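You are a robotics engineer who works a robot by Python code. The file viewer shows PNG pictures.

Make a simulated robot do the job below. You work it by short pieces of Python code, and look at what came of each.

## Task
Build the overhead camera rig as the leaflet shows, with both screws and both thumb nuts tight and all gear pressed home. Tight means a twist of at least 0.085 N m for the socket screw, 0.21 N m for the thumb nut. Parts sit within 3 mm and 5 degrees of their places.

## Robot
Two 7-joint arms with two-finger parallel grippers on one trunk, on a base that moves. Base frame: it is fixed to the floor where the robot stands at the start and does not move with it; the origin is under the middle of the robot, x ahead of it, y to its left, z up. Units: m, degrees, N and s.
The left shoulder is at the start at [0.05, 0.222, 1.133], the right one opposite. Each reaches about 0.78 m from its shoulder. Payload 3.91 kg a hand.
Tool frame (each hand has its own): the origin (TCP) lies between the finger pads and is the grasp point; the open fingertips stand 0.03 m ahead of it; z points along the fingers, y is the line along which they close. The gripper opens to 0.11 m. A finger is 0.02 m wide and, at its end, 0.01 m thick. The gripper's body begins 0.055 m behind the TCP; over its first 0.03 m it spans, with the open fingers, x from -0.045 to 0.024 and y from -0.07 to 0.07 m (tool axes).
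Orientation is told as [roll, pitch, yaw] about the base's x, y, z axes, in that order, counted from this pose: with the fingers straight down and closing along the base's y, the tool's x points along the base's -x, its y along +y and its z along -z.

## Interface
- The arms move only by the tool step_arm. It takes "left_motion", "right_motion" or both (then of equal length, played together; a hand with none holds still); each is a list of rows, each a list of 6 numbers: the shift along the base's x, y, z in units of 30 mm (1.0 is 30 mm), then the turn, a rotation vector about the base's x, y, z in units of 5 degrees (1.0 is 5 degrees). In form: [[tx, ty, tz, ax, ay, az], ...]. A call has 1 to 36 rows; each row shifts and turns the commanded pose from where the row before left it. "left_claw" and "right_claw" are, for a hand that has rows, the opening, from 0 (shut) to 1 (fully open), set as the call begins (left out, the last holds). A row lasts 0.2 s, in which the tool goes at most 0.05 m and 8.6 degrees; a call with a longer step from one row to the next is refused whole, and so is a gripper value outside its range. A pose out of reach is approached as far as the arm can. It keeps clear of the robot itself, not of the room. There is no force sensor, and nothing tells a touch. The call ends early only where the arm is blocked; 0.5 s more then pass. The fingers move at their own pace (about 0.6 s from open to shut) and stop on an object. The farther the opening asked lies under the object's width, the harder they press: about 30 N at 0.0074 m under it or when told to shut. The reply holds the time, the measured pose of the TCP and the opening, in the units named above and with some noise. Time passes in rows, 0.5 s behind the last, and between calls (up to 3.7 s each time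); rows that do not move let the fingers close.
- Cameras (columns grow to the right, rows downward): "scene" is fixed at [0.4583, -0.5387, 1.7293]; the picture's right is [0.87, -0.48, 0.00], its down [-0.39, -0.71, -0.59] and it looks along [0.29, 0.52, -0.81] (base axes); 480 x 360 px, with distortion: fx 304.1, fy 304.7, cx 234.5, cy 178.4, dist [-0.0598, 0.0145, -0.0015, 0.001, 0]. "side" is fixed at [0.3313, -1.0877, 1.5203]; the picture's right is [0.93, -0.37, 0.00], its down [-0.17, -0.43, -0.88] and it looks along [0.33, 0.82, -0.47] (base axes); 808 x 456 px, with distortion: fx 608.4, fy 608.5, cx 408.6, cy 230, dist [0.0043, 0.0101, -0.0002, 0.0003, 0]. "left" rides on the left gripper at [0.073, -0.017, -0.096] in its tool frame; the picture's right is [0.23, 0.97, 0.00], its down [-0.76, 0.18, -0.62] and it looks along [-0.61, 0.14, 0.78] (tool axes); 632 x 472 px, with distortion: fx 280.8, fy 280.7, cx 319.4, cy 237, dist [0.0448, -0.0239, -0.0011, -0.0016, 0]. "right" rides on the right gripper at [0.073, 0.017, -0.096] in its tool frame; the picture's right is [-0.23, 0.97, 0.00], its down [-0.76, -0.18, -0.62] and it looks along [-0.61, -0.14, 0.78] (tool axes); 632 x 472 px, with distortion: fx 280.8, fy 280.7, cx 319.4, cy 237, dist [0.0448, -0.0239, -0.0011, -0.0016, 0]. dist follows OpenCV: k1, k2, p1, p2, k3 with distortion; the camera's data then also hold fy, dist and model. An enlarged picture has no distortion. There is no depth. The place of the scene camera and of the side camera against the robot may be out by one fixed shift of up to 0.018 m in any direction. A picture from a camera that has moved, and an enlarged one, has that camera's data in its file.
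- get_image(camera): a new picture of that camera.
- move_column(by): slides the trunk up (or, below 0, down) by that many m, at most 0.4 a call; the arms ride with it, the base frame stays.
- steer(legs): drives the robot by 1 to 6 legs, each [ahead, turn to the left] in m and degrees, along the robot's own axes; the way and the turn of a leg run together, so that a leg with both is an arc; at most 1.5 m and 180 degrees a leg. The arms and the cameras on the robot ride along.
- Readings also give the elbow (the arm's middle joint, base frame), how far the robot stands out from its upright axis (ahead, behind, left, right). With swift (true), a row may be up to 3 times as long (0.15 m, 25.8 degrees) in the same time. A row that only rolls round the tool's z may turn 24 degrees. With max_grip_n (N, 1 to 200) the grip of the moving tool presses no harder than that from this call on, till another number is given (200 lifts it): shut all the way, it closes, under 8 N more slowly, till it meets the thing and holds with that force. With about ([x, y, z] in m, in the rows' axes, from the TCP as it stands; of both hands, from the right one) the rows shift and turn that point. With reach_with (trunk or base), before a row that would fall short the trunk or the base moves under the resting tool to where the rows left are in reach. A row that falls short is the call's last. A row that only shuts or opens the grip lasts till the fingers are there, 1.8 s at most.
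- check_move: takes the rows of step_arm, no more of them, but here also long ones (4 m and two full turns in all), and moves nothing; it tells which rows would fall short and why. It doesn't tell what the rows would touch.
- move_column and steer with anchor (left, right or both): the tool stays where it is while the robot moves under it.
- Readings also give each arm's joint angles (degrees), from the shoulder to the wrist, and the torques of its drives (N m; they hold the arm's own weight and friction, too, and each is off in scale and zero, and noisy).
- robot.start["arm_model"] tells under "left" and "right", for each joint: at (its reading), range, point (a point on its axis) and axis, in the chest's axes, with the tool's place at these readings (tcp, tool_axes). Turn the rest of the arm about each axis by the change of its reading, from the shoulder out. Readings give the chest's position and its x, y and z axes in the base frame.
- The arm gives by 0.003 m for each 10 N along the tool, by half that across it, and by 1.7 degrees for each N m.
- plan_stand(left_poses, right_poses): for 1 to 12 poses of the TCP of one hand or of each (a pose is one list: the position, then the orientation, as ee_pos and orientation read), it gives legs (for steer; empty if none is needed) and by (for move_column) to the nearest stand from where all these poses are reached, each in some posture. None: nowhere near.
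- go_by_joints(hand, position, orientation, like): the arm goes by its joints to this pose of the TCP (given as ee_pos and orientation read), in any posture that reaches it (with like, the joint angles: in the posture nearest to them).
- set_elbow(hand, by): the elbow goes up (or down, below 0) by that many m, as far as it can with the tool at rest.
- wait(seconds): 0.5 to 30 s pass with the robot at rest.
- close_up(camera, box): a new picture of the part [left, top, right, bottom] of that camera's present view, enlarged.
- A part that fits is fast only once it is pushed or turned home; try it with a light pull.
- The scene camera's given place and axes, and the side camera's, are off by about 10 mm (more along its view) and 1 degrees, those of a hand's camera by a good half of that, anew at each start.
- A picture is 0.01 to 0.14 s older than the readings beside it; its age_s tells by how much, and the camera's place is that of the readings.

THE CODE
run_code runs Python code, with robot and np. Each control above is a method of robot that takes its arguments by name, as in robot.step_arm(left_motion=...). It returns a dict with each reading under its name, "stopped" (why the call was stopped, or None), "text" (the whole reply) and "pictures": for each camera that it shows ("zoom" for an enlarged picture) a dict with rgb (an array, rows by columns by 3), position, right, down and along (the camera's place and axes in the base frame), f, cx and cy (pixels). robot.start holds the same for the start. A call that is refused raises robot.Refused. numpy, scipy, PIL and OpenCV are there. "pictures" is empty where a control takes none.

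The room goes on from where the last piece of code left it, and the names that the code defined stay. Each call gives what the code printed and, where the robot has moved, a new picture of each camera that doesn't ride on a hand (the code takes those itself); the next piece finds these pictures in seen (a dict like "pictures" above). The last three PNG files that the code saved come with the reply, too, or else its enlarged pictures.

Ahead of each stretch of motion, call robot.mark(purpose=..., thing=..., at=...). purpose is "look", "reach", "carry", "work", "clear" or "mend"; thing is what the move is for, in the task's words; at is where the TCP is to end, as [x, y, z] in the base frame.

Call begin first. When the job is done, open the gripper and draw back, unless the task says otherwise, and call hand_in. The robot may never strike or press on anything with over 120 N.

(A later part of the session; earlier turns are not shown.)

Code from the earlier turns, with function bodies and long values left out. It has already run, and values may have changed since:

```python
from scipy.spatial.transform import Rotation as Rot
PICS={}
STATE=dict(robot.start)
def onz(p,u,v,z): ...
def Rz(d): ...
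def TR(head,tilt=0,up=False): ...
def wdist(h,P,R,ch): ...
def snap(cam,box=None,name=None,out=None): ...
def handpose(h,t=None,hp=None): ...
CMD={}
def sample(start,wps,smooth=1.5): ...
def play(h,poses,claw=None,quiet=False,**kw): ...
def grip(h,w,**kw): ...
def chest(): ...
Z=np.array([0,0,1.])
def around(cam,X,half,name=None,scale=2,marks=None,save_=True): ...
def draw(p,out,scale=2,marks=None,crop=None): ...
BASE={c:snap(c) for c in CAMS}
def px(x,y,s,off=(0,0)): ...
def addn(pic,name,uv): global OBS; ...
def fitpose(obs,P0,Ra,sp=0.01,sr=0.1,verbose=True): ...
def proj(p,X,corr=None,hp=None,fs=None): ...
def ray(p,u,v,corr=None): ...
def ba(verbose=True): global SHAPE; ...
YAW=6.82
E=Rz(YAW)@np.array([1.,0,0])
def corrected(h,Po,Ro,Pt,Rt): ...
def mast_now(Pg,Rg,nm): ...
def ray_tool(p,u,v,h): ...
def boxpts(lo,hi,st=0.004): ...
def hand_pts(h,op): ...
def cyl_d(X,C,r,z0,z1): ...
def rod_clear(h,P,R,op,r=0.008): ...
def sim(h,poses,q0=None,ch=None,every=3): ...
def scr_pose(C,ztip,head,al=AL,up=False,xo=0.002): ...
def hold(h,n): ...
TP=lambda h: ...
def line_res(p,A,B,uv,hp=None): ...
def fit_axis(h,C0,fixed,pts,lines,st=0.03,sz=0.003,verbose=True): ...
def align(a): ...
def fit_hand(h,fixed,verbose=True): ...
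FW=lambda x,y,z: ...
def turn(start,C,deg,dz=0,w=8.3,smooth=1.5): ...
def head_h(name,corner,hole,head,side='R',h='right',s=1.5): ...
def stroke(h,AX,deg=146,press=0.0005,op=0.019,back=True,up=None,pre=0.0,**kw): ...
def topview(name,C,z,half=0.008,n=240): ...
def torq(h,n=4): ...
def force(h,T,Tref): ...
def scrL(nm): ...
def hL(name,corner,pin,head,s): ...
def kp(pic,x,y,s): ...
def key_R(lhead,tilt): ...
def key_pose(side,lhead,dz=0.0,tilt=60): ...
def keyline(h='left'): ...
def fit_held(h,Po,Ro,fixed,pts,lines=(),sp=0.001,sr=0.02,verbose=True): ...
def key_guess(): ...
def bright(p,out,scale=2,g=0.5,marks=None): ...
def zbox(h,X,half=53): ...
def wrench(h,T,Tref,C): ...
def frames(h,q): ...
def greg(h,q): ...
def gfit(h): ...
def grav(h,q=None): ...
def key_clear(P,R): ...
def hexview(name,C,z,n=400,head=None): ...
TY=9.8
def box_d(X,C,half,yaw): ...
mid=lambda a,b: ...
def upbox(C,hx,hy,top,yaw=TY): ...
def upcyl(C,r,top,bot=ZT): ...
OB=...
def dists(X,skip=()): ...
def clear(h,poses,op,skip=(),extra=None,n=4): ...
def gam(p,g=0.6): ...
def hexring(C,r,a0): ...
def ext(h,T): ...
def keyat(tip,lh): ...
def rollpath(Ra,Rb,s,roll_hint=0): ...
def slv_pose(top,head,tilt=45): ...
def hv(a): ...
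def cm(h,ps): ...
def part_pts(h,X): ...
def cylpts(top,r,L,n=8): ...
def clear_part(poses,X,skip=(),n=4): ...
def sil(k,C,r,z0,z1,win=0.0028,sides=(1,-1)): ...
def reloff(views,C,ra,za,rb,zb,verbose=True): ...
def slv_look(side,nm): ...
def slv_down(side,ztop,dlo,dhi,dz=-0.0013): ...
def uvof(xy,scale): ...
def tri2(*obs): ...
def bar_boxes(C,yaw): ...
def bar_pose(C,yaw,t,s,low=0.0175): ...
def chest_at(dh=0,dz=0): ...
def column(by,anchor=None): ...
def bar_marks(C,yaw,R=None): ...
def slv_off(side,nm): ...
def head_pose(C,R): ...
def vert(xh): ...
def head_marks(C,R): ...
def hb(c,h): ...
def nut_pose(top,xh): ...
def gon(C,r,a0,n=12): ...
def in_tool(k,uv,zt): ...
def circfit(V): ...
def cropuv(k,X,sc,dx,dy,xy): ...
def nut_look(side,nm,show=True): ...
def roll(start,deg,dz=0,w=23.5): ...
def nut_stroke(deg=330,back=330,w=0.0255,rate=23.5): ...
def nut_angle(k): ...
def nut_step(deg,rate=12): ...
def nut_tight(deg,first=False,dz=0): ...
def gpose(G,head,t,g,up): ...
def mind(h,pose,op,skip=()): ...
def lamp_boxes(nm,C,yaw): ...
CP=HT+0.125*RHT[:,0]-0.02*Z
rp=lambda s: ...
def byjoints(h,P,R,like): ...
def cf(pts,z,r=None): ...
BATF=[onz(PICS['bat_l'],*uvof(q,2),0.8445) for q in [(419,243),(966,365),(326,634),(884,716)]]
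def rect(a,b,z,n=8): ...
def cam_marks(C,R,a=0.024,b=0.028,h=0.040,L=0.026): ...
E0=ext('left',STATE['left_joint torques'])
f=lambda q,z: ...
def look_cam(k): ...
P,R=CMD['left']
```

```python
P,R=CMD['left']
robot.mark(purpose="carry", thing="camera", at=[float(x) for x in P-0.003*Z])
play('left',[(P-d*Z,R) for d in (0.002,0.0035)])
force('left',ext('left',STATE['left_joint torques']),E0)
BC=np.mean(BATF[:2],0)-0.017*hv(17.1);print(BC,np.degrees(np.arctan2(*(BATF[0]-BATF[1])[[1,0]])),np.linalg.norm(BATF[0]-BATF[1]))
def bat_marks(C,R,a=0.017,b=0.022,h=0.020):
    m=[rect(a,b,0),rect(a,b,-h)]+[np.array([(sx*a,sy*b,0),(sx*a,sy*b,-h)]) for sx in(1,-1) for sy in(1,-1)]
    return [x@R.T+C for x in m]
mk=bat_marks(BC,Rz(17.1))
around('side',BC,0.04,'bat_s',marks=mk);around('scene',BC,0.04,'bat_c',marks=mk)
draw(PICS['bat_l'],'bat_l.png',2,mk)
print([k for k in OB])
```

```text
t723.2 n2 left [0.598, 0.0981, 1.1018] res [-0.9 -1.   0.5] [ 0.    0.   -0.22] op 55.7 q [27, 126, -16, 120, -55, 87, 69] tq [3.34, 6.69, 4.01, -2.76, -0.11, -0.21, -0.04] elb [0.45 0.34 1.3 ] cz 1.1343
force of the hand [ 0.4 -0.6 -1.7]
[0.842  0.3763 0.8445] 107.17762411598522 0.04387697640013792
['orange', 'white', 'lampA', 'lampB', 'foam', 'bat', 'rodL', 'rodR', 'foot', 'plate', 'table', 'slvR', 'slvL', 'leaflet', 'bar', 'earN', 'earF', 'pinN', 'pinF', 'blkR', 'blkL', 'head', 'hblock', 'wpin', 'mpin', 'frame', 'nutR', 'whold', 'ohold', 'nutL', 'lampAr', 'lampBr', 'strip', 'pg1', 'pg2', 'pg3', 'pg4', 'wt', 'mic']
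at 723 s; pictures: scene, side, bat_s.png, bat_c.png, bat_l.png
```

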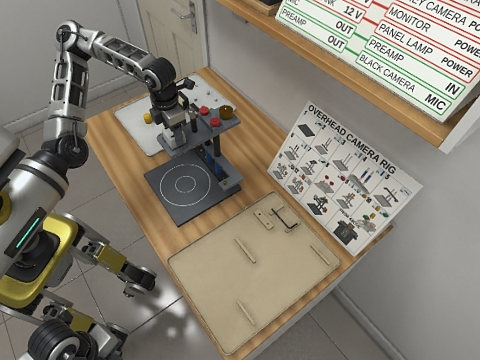

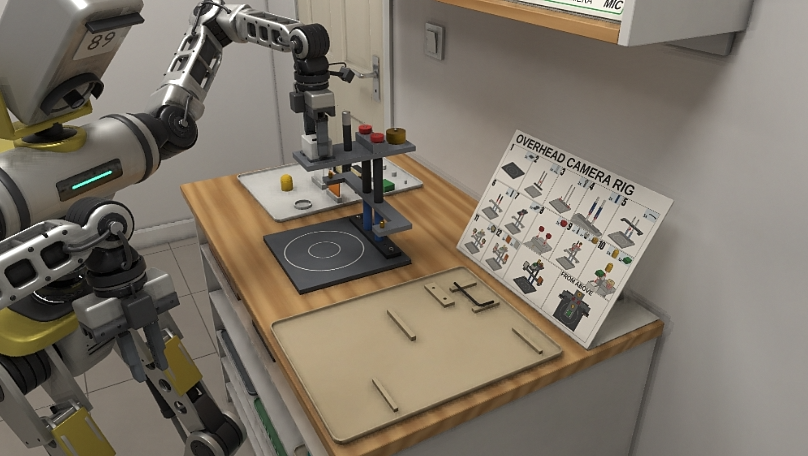

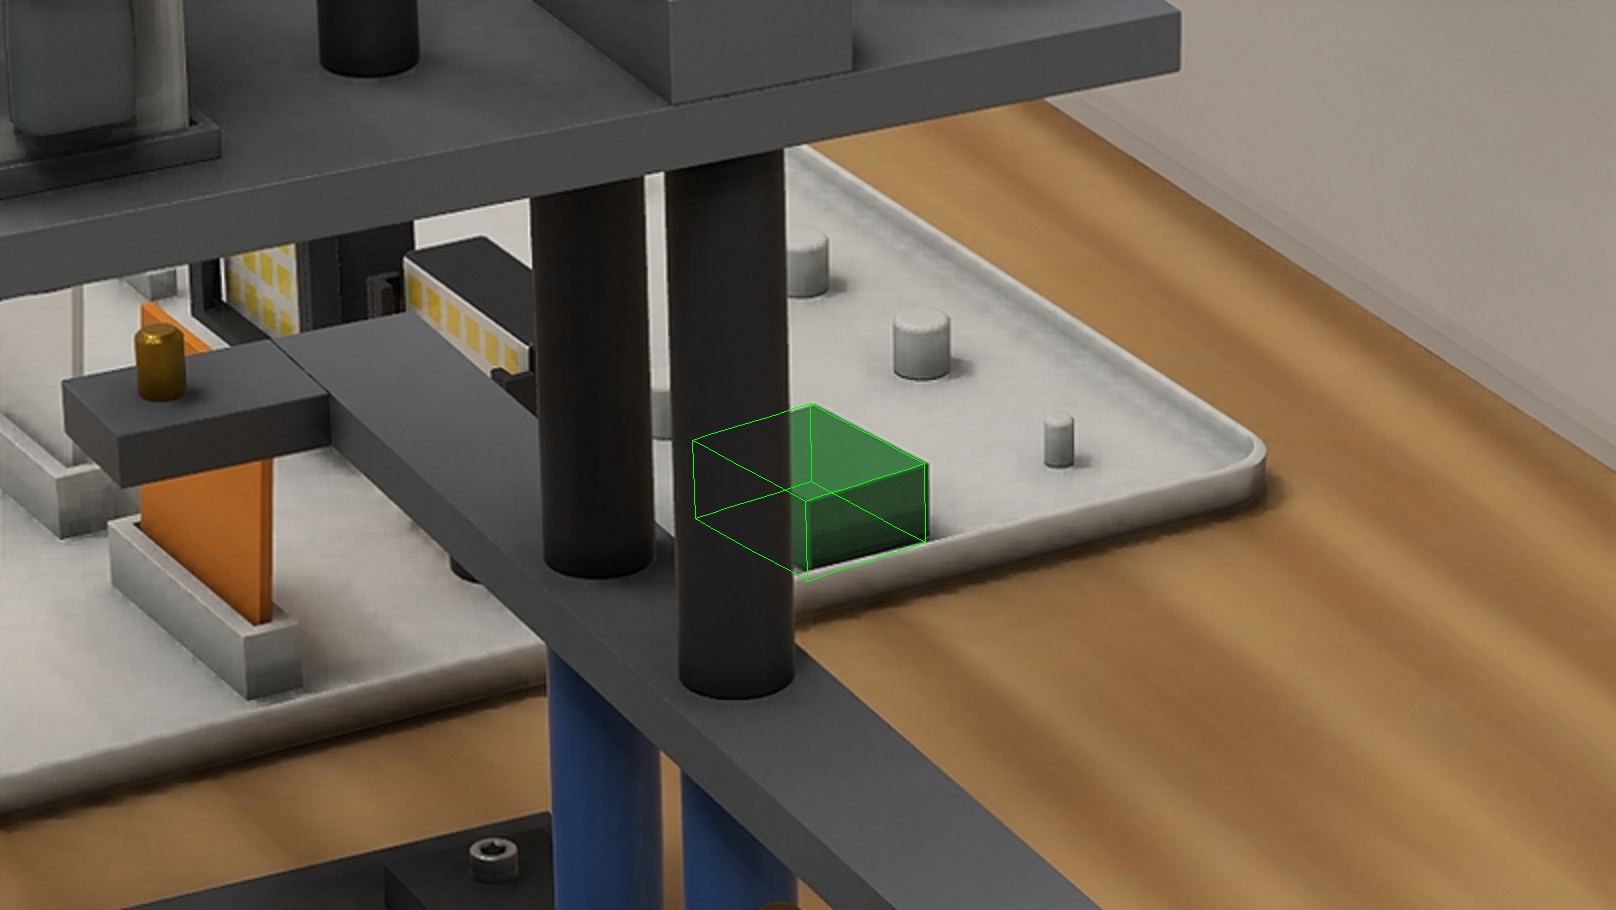

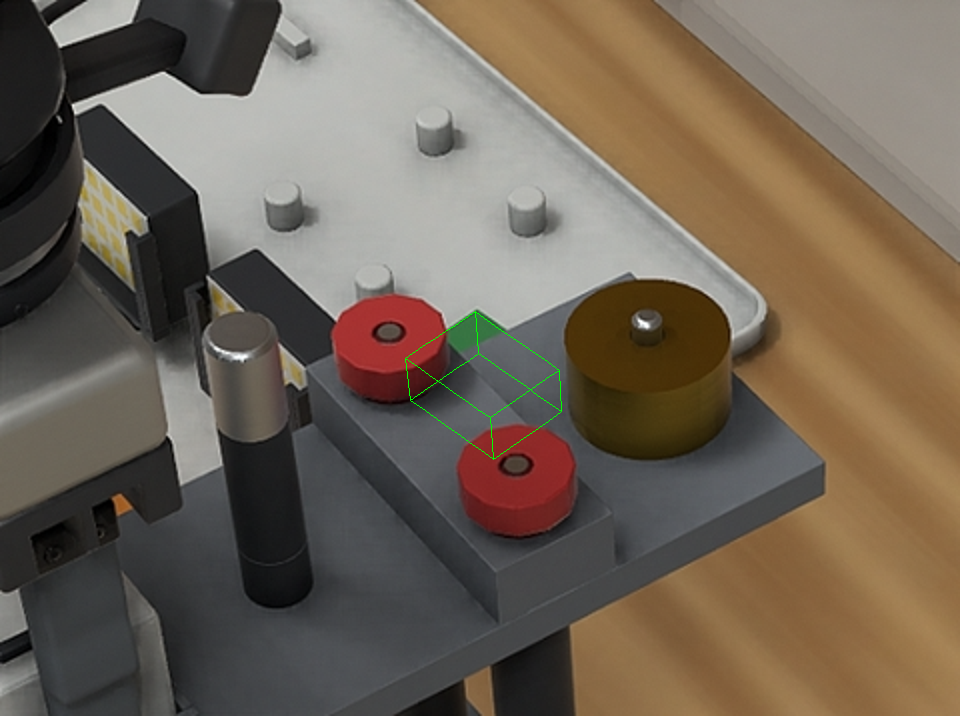

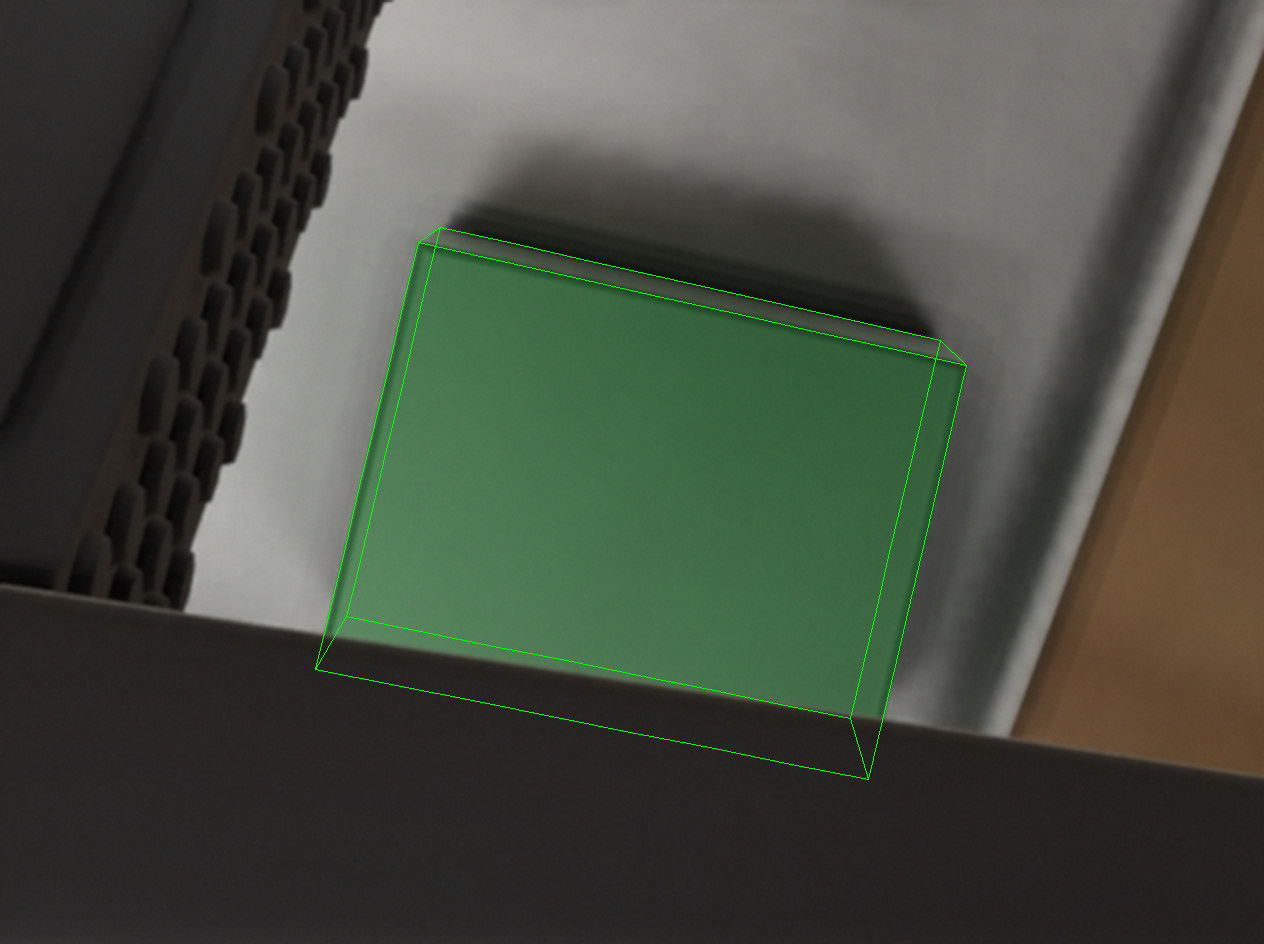

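```python
for z in (0.828,0.830,0.832):
    a=[(onz(PICS['bat_l'],*uvof(q,2),z)-BC)@Rz(17.1)*1000 for q in [(1130,340),(1045,560),(985,715)]]
    b=[(onz(PICS['bat_s'],*uvof(q,2),z)-BC)@Rz(17.1)*1000 for q in [(930,541),(805,571)]]
    print(z,np.round(a,1)[:,:2].tolist(),np.round(b,1)[:,:2].tolist())
```

```text
0.828 [[20.9, -37.8], [0.6, -35.0], [-13.6, -33.0]] [[13.9, -28.1], [-18.6, -23.4]]
0.83 [[21.0, -37.4], [0.9, -34.6], [-13.2, -32.6]] [[11.2, -31.5], [-21.2, -26.9]]
0.832 [[21.2, -37.0], [1.2, -34.2], [-12.8, -32.2]] [[8.6, -35.0], [-23.7, -30.4]]
at 723 s; pictures: none, as the robot has not moved
```

```python
print(STATE['trunk travel left (down, up)'])
OB['camera']=('b',CP+0.0215*Z,np.array([0.0235,0.028,0.0215]),YAW)
OB['bat']=upbox(BC,0.017,0.022,0.8445,17.1)
OB['rim']=('b',np.r_[(BC+Rz(17.1)@np.array([0,-0.0355,0]))[:2],0.8275],np.array([0.12,0.0015,0.004]),TY)
P,R=CMD['left']
for lean in [0,2,4,6]:
    Rg=Rot.from_rotvec(-np.radians(lean)*hv(107.1)).as_matrix()@TR(-72.9,0,True)
    Pg=BC-0.0135*Z-0.03*Rg[:,2]
    A=[(P+0.045*Z,R,20),(np.array([0.64,0.22,1.16]),TR(-10,0,True),40),(np.array([0.78,0.35,1.02]),Rg,42),(Pg+0.05*Z,Rg,40),(Pg,Rg,12)]
    ps=sample(CMD['left'],A);print('lean',lean,Rg[:,2],wdist('left',Pg,Rg,chest()));q=sim('left',ps,every=50);clear('left',ps[3:],0.046,n=6);cm('left',ps)
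```

```text
[-0.376, 0.106]
lean 0 [ 0.  0. -1.] 0.5868484274530726
0 [ 27. 127. -15. 119. -54.  88.  69.] err 0.0 elb [0.45 0.35 1.3 ] wr [0.6 0.1 1.3]
22 [ 56.  75. -55.  11. -94.  82. -92.] err 0.0 elb [0.58 0.27 1.09] wr [0.84 0.38 1.05]
clear: bat 6.0@18, table 7.5@19, lampB 13.9@16, camera 17.0@0, rim 19.0@19, lampBr 33.6@16
check (x1): every row is in reach
lean 2 [ 0.0334  0.0103 -0.9994] 0.5793334901462677
0 [ 27. 127. -15. 119. -54.  88.  69.] err 0.0 elb [0.45 0.35 1.3 ] wr [0.6 0.1 1.3]
22 [ 48.  82. -63.  26. -79.  77. -84.] err 0.0 elb [0.56 0.3  1.1 ] wr [0.83 0.37 1.05]
clear: bat 5.6@19, table 6.3@19, lampB 11.8@19, camera 17.0@0, rim 19.0@19, lampBr 31.8@19
check (x1): every row is in reach
lean 4 [ 0.0667  0.0205 -0.9976] 0.5718712835250455
0 [ 27. 127. -15. 119. -54.  88.  69.] err 0.0 elb [0.45 0.35 1.3 ] wr [0.6 0.1 1.3]
22 [ 49.  86. -70.  34. -74.  72. -81.] err 0.0 elb [0.55 0.31 1.11] wr [0.83 0.37 1.05]
clear: table 5.1@19, bat 5.2@19, lampB 9.7@19, camera 17.0@0, rim 19.0@19, lampBr 29.4@19
check (x1): every row is in reach
lean 6 [ 0.0999  0.0307 -0.9945] 0.5644731697660076
0 [ 27. 127. -15. 119. -54.  88.  69.] err 0.0 elb [0.45 0.35 1.3 ] wr [0.6 0.1 1.3]
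22 [ 51.  89. -76.  40. -71.  68. -78.] err 0.0 elb [0.54 0.32 1.12] wr [0.82 0.37 1.05]
clear: table 3.9@19, bat 4.7@19, lampB 7.5@19, camera 17.0@0, rim 19.0@19, lampBr 26.4@19
check (x1): every row is in reach
at 723 s; pictures: scene, side
```

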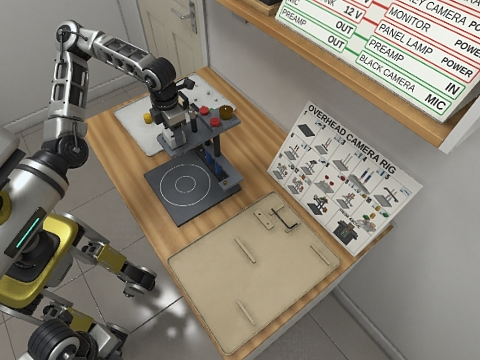

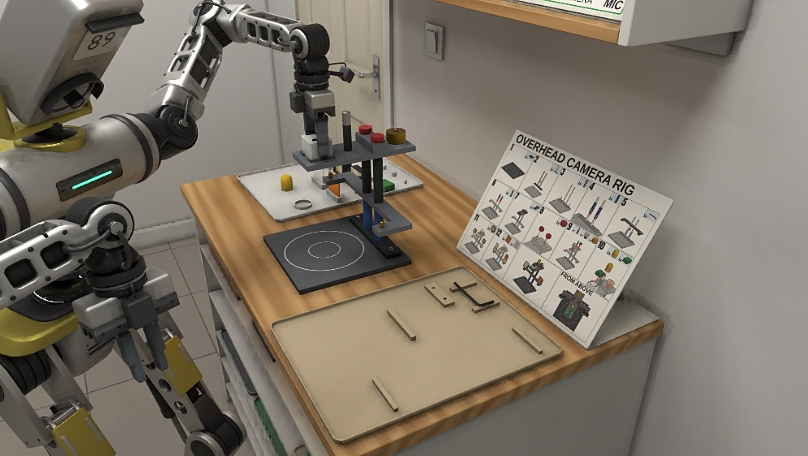

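```python
lean=1.5
Rg=Rot.from_rotvec(-np.radians(lean)*hv(107.1)).as_matrix()@TR(-72.9,0,True)
Pg=BC-0.0135*Z-0.03*Rg[:,2]
P,R=CMD['left']
A=[(P+0.045*Z,R,20),(np.array([0.62,0.20,1.17]),TR(-10,0,True),38),(np.array([0.72,0.31,1.11]),TR(-45,0,True),42),(np.array([0.82,0.368,1.0]),Rg,42),(Pg+0.072*Z,Rg,35)]
ps=sample(CMD['left'],A);ps+=ps[-1:]
q=sim('left',ps,every=4);m=clear('left',ps[3:],0.063,n=6);clear('left',ps[:3],0.063,n=6);cm('left',ps)
if m>0.008:
    robot.mark(purpose="clear", thing="camera", at=[float(x) for x in P+0.045*Z])
    grip('left',0.063)
    robot.mark(purpose="reach", thing="battery", at=[float(x) for x in Pg])
    play('left',ps)
    BASE['left']=snap('left',name='bat_p',out='bat_p.png')
    around('left',BC,0.05,'bat_l2',marks=bat_marks(BC,Rz(17.1)))
    look_cam('cam_s9')
```

```text
0 [ 27. 127. -15. 119. -54.  88.  69.] err 0.0 elb [0.45 0.35 1.3 ] wr [0.6 0.1 1.3]
4 [ 39. 127. -20. 110. -55. 102.  48.] err 0.0 elb [0.43 0.37 1.28] wr [0.61 0.16 1.35]
8 [ 52. 121. -37.  93. -70. 107.   1.] err 0.0 elb [0.43 0.39 1.23] wr [0.68 0.26 1.32]
12 [ 52. 109. -48.  68. -82.  99. -48.] err 0.0 elb [0.48 0.37 1.2 ] wr [0.77 0.34 1.25]
16 [ 50.  88. -45.  34. -95.  90. -80.] err 0.0 elb [0.55 0.32 1.13] wr [0.83 0.37 1.13]
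18 [ 51.  86. -45.  31. -97.  89. -82.] err 0.0 elb [0.56 0.31 1.12] wr [0.84 0.37 1.12]
clear: lampB 15.2@14, camera 19.6@0, lampBr 34.7@14, mic 40.0@1, frame 56.6@0, bat 59.5@14
clear: camera 3.1@0, frame 11.3@0, head 17.3@0, mic 41.0@0, mpin 61.7@0, hblock 95.9@0
check (x1): every row is in reach
t723.9 n1 left [0.5981, 0.098, 1.1015] res [-0.8 -1.1  0.2] [-0.07 -0.21 -0.22] op 62.6 q [27, 126, -16, 120, -55, 87, 69] tq [2.39, 6.58, 3.83, -2.57, -0.09, -0.07, 0.03] elb [0.45 0.34 1.3 ] cz 1.1343
t728.0 n19 left [0.8422, 0.3757, 0.931] res [ 0.9 -0.3 -2. ] [-0.03  0.1  -0.1 ] op 62.6 q [44, 84, -32, 30, -103, 91, -83] tq [3.76, 11.51, 2.56, 1.29, 0.01, -0.08, 0.04] elb [0.56 0.31 1.12] cz 1.134
at 728 s; pictures: scene, side, bat_p.png, bat_l2.png, cam_s9.png
```

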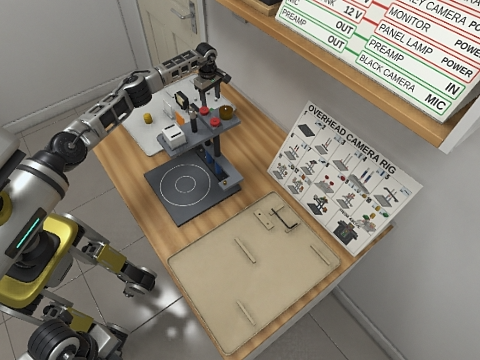

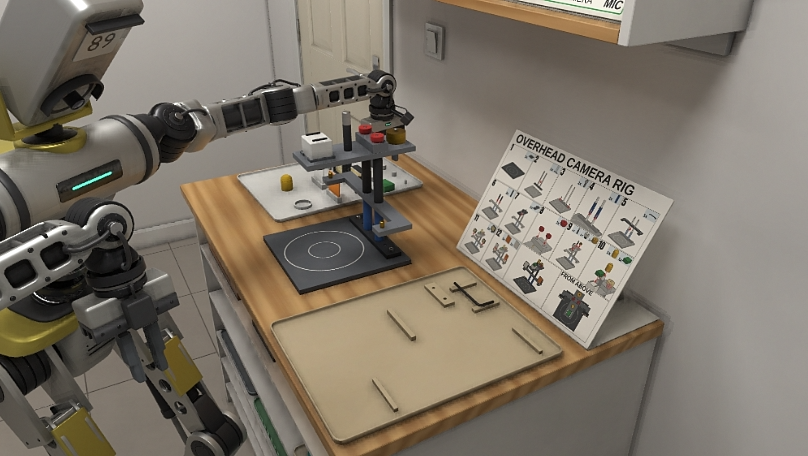

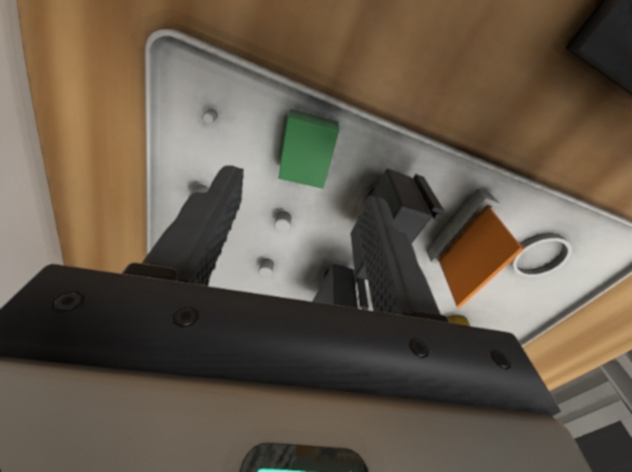

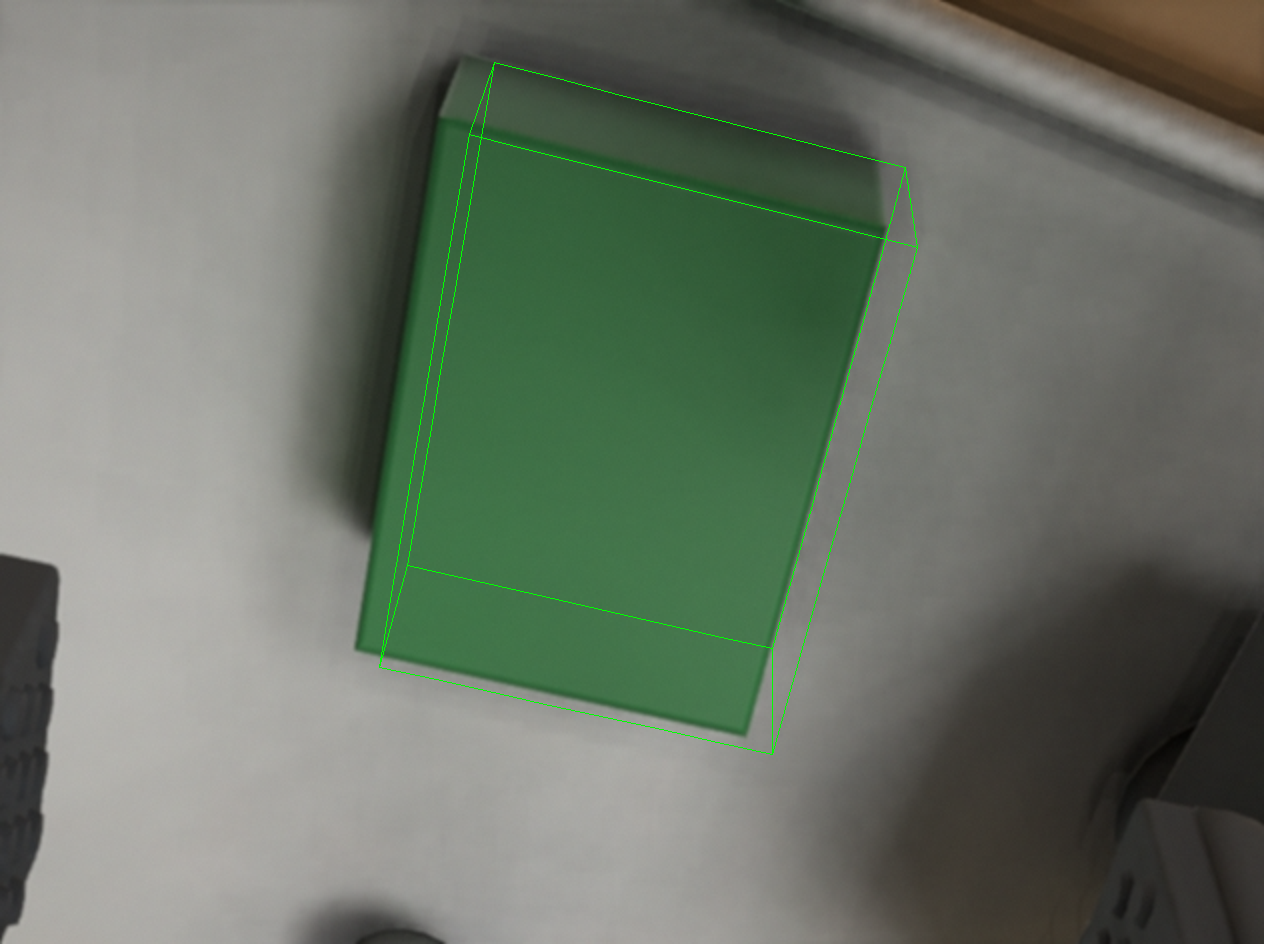

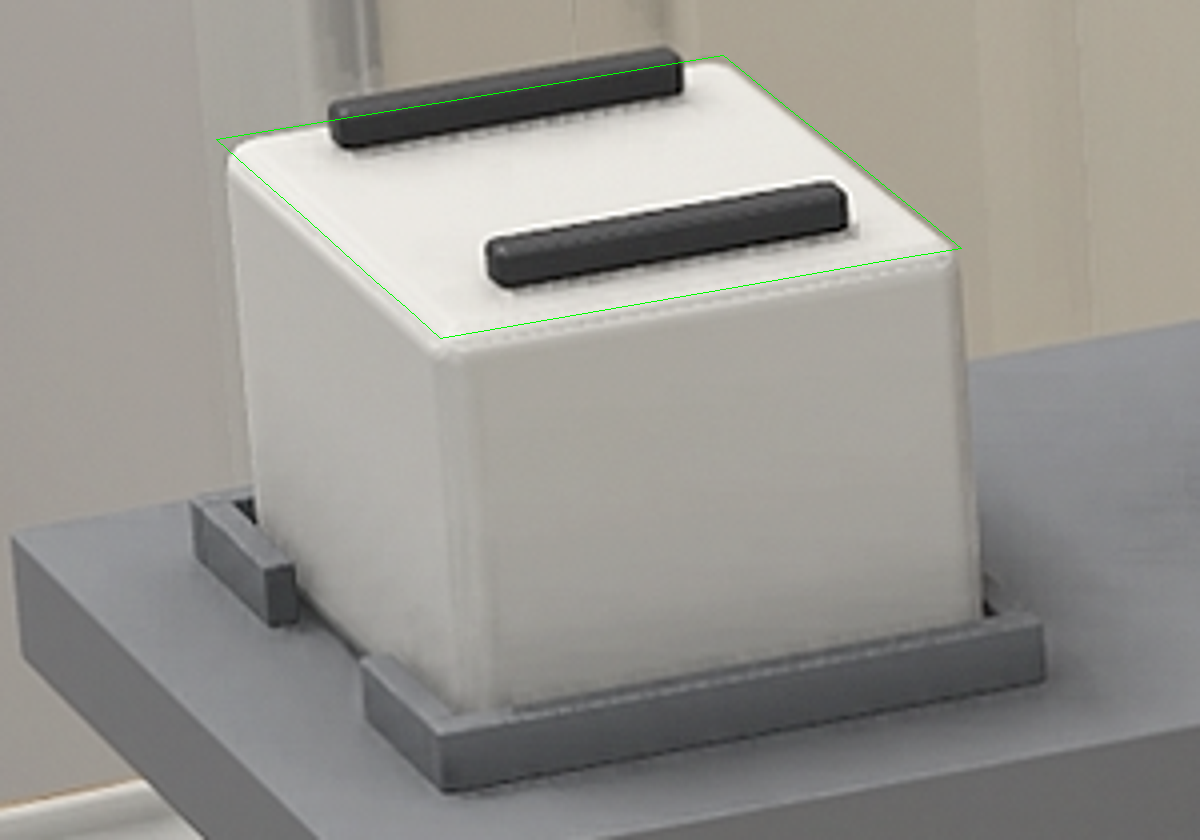

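```python
p=PICS['bat_l2'];cs=np.array([onz(p,*uvof(q,2),0.8445) for q in [(440,116),(887,229),(746,736),(355,648)]])
BC2=cs.mean(0);d=(cs[3]-cs[0]+cs[2]-cs[1])/2;BY2=np.degrees(np.arctan2(d[1],d[0]))-90
print(BC2,BY2,np.linalg.norm(d),np.linalg.norm(cs[0]-cs[1]))
around('left',[0.70,0.375,0.87],0.06,'of_l0',save_=False)
Rg=Rz(BY2-17.1)@Rg;Pg=BC2-0.013*Z-0.03*Rg[:,2]+np.array([-0.0006,0.0002,0.0015])
OB['bat']=upbox(BC2,0.017,0.022,0.8445,BY2)
ps=sample(CMD['left'],[(Pg+0.055*Z,Rg,12),(Pg+0.015*Z,Rg,20),(Pg,Rg,8)])
clear('left',ps,0.046);cm('left',ps)
play('left',ps,0.046)
BASE['left']=snap('left')
around('left',BC2,0.04,'bat_l3',marks=bat_marks(BC2,Rz(BY2)));
```

```text
[0.8446 0.376  0.8445] 17.10846513509945 0.04354032611797384 0.03373510664292013
clear: bat 5.2@6, table 8.6@6, lampB 14.4@6, rim 18.6@6
check (x1): every row is in reach
t729.8 n7 left [0.8447, 0.3762, 0.863] res [1.4 0.2 0. ] [-0.03  0.1  -0.11] op 45.4 q [42, 77, -32, 20, -103, 83, -88] tq [5.13, 11.15, 1.61, 1.05, -0.06, -0.03, 0.02] elb [0.57 0.28 1.09] cz 1.134
at 730 s; pictures: scene, side, bat_l3.png
```

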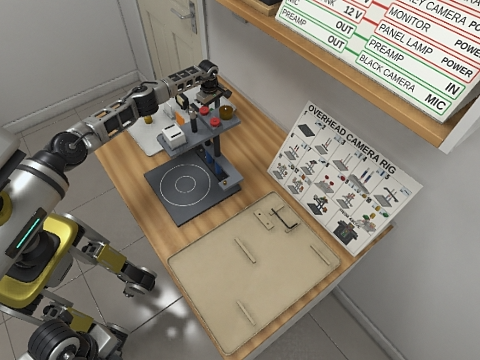

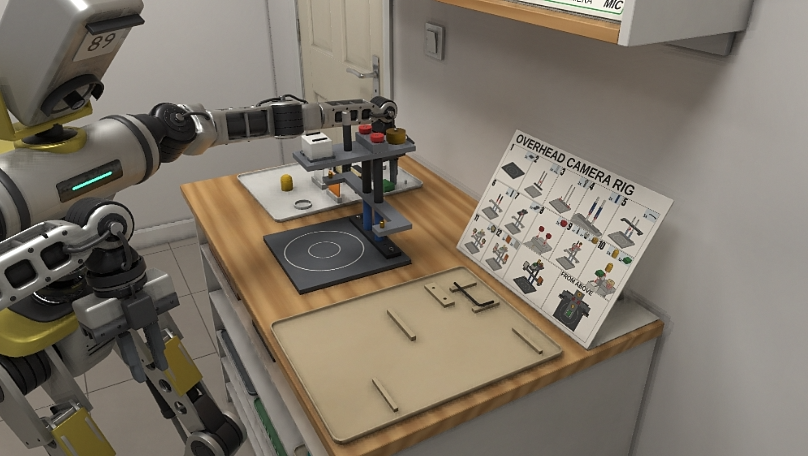

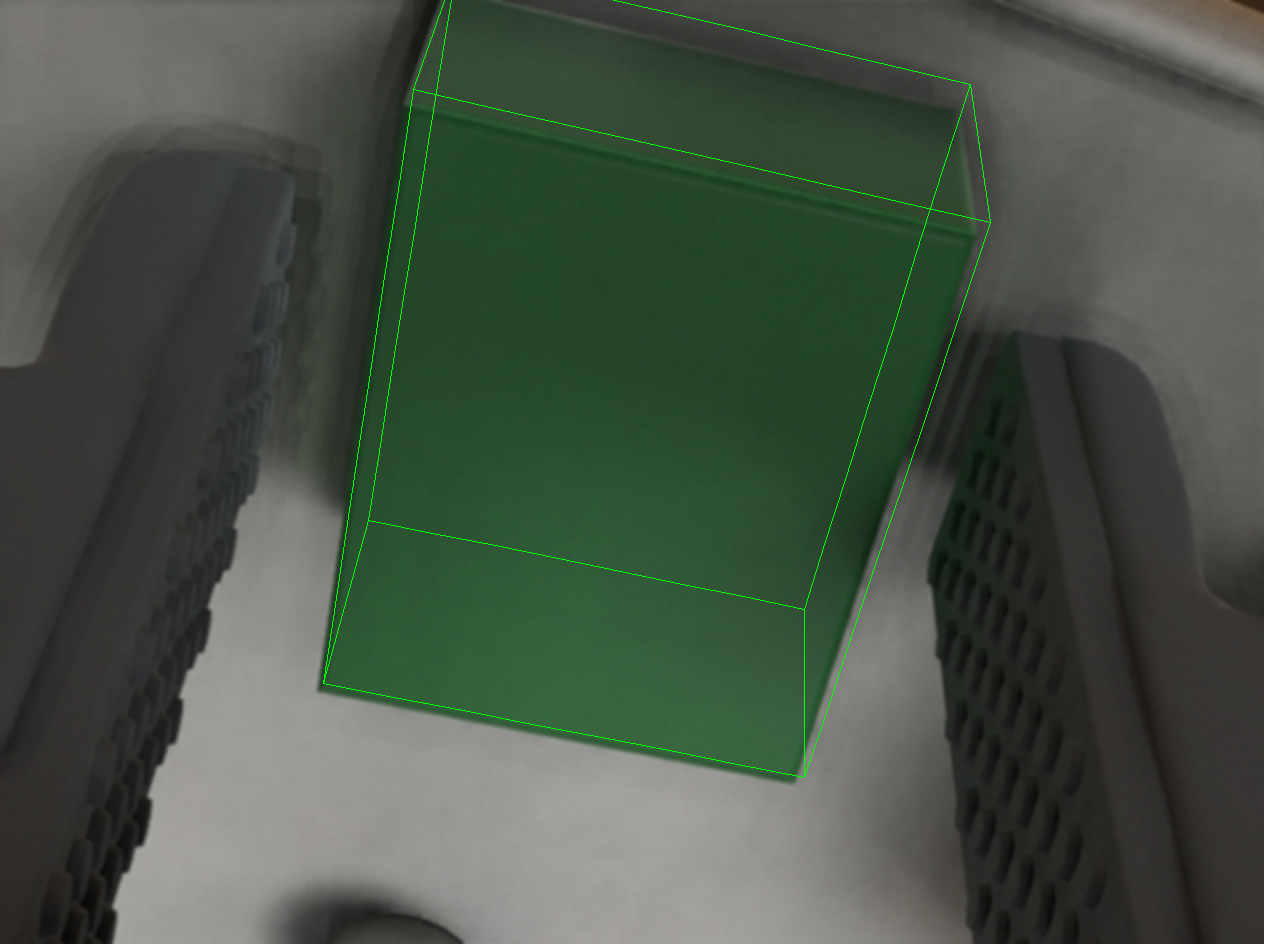

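```python
grip('left',0.0,max_grip_n=200)
BASE['left']=snap('left')
p=around('left',BC2-0.005*Z,0.05,'bat_l4',save_=False);bright(p,'bat_l4.png',2,0.6,bat_marks(BC2,Rz(BY2)))
```

```text
t730.3 n1 left [0.8449, 0.3761, 0.8629] res [ 1.6  0.1 -0.1] [-0.03  0.1  -0.11] op 33.3 q [42, 77, -32, 20, -103, 83, -88] tq [5.12, 11.03, 1.64, 0.91, -0.03, 0.02, 0.0] elb [0.57 0.28 1.09] cz 1.134
at 730 s; pictures: scene, side, bat_l4.png
```

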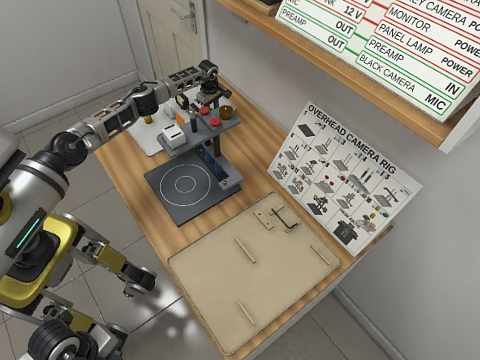

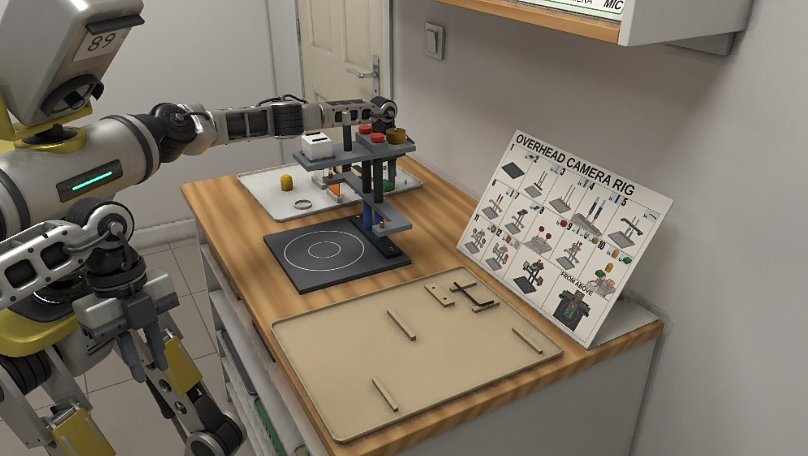

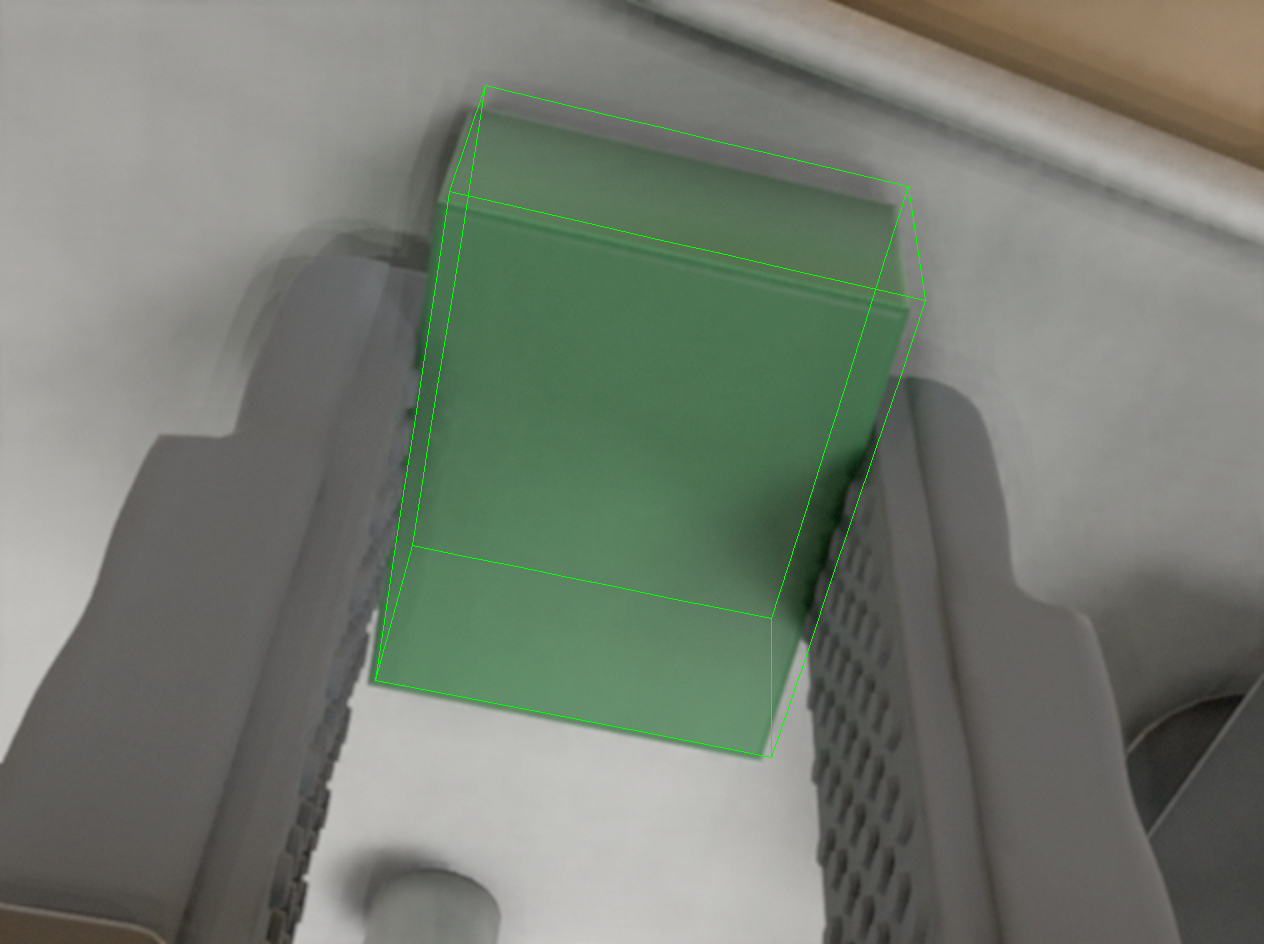

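```python
obs=[('bat_l4',X,uvof(q,2)) for X,q in [((.017,-.022,0),(438,201)),((-.017,-.022,0),(909,310)),((-.017,.022,0),(762,759)),((.017,.022,0),(368,684)),((.017,-.022,-.02),(473,107)),((-.017,-.022,-.02),(894,207))]]
Pb,Rb=fitpose(obs,BC2,Rz(BY2),sr=0.02)
Pt,Rt=handpose('left');BT_t=(Pb-Pt)@Rt;print(BT_t*1000, np.degrees(Rot.from_matrix(Rt.T@Rb@(TR(-72.9,0,True).T@Rz(17.1)).T).as_rotvec()))
OB.pop('bat',None)
KT=CP+0.039*Z
Rh=TR(YAW,0,True);Ph=KT+(0.020+0.009)*Z-Rh@BT_t
P,R=CMD['left']
Bm=[(P+0.02*Z,R,12),(P+np.array([-0.004,-0.002,0.10]),R,35),(np.array([0.75,0.32,1.10]),TR(-50,0,True),42),(np.array([0.635,0.21,1.185]),TR(-10,0,True),42),(Ph+np.array([0,0.02,0.028]),Rh,35),(Ph+0.012*Z,Rh,18),(Ph,Rh,7)]
ps=sample(CMD['left'],Bm);ps+=ps[-1:]
sim('left',ps,every=5)
ex=np.vstack([(x-Pt)@Rt for x in bat_marks(Pb,Rb)])
clear('left',ps[2:-4],0.034,extra=ex);cm('left',ps)
```

```text
d mm [ 0.37  1.76 -1.36] d deg [0.27 0.34 0.19] res px [0.9 0.6 1.3 0.5 4.3 4.8] sd [0.09 0.2  0.33]
[-1.694   0.0968 19.7616] [-1.6845 -0.3303 -0.2901]
0 [  40.   78.  -32.   22. -102.   83.  -87.] err 0.0 elb [0.57 0.29 1.09] wr [0.84 0.37 1.06]
5 [ 30. 101. -37.  51. -79.  91. -65.] err 0.0 elb [0.52 0.34 1.18] wr [0.81 0.36 1.19]
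10 [ 37. 126. -37.  85. -62.  98. -12.] err 0.0 elb [0.43 0.37 1.28] wr [0.7  0.28 1.32]
15 [ 29. 141. -22. 107. -43.  93.  42.] err 0.0 elb [0.39 0.33 1.34] wr [0.61 0.15 1.37]
20 [ 21. 143. -16. 114. -40.  83.  56.] err 0.0 elb [0.4  0.31 1.36] wr [0.6  0.1  1.34]
21 [ 21. 143. -16. 114. -40.  83.  56.] err 0.0 elb [0.4  0.31 1.36] wr [0.6  0.1  1.34]
clear: lampB 21.0@0, camera 22.2@15, rim 33.3@0, mic 33.8@14
check (x1): every row is in reach
at 730 s; pictures: scene, side
```

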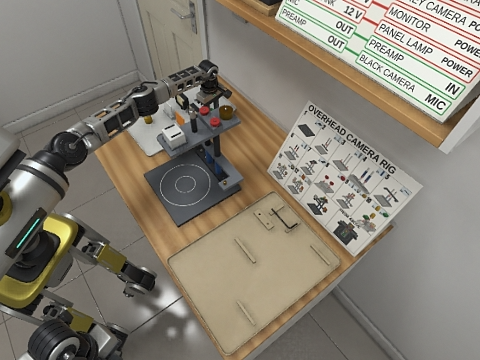

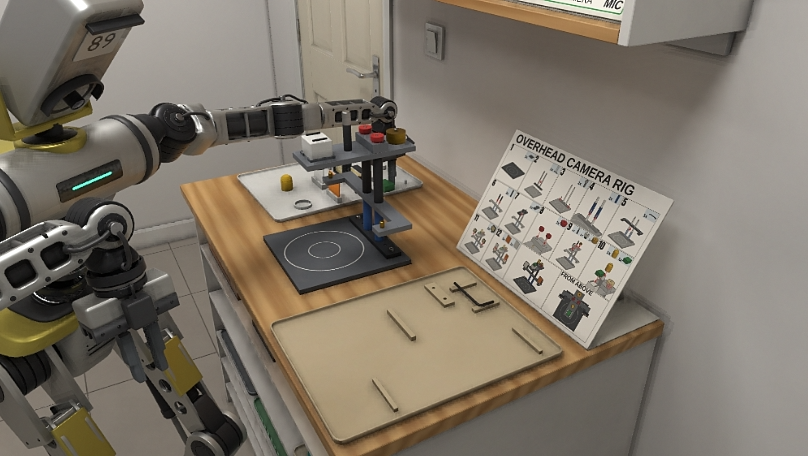

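```python
robot.mark(purpose="carry", thing="battery", at=[float(x) for x in Ph-0.009*Z])
play('left',ps)
BASE['left']=snap('left')
def crop_to(p,X,w,out,scale,g=0.7,marks=None,ar=0.7):
    c=proj(p,X);q=dict(p);q['rgb']=(255*(p['rgb']/255.)**g).astype(np.uint8)
    cr=(int(c[0]-w),int(c[1]-w*ar),int(c[0]+w),int(c[1]+w*ar));draw(q,out,scale,marks,crop=cr);print(out,cr);return cr
p=around('left',KT+0.012*Z,0.05,'bat_hl',save_=False);bright(p,'bat_hl.png',2,0.6)
p=around('side',KT+0.012*Z,0.04,'bat_hs',save_=False);crs=crop_to(p,KT+0.012*Z,130,'bat_hs.png',5)
p=around('scene',KT+0.012*Z,0.04,'bat_hc',save_=False);crc=crop_to(p,KT+0.012*Z,95,'bat_hc.png',6)
```

```text
t734.8 n22 left [0.6004, 0.0998, 1.1489] res [-0.2  0.1  0.7] [-0.13  0.29 -0.02] op 33.3 q [25, 130, -10, 114, -49, 92, 65] tq [2.47, 6.9, 4.09, -3.15, -0.03, -0.04, -0.01] elb [0.44 0.34 1.32] cz 1.1363
bat_hs.png (275, 137, 535, 319)
bat_hc.png (147, 111, 337, 244)
at 735 s; pictures: scene, side, bat_hl.png, bat_hs.png, bat_hc.png
```

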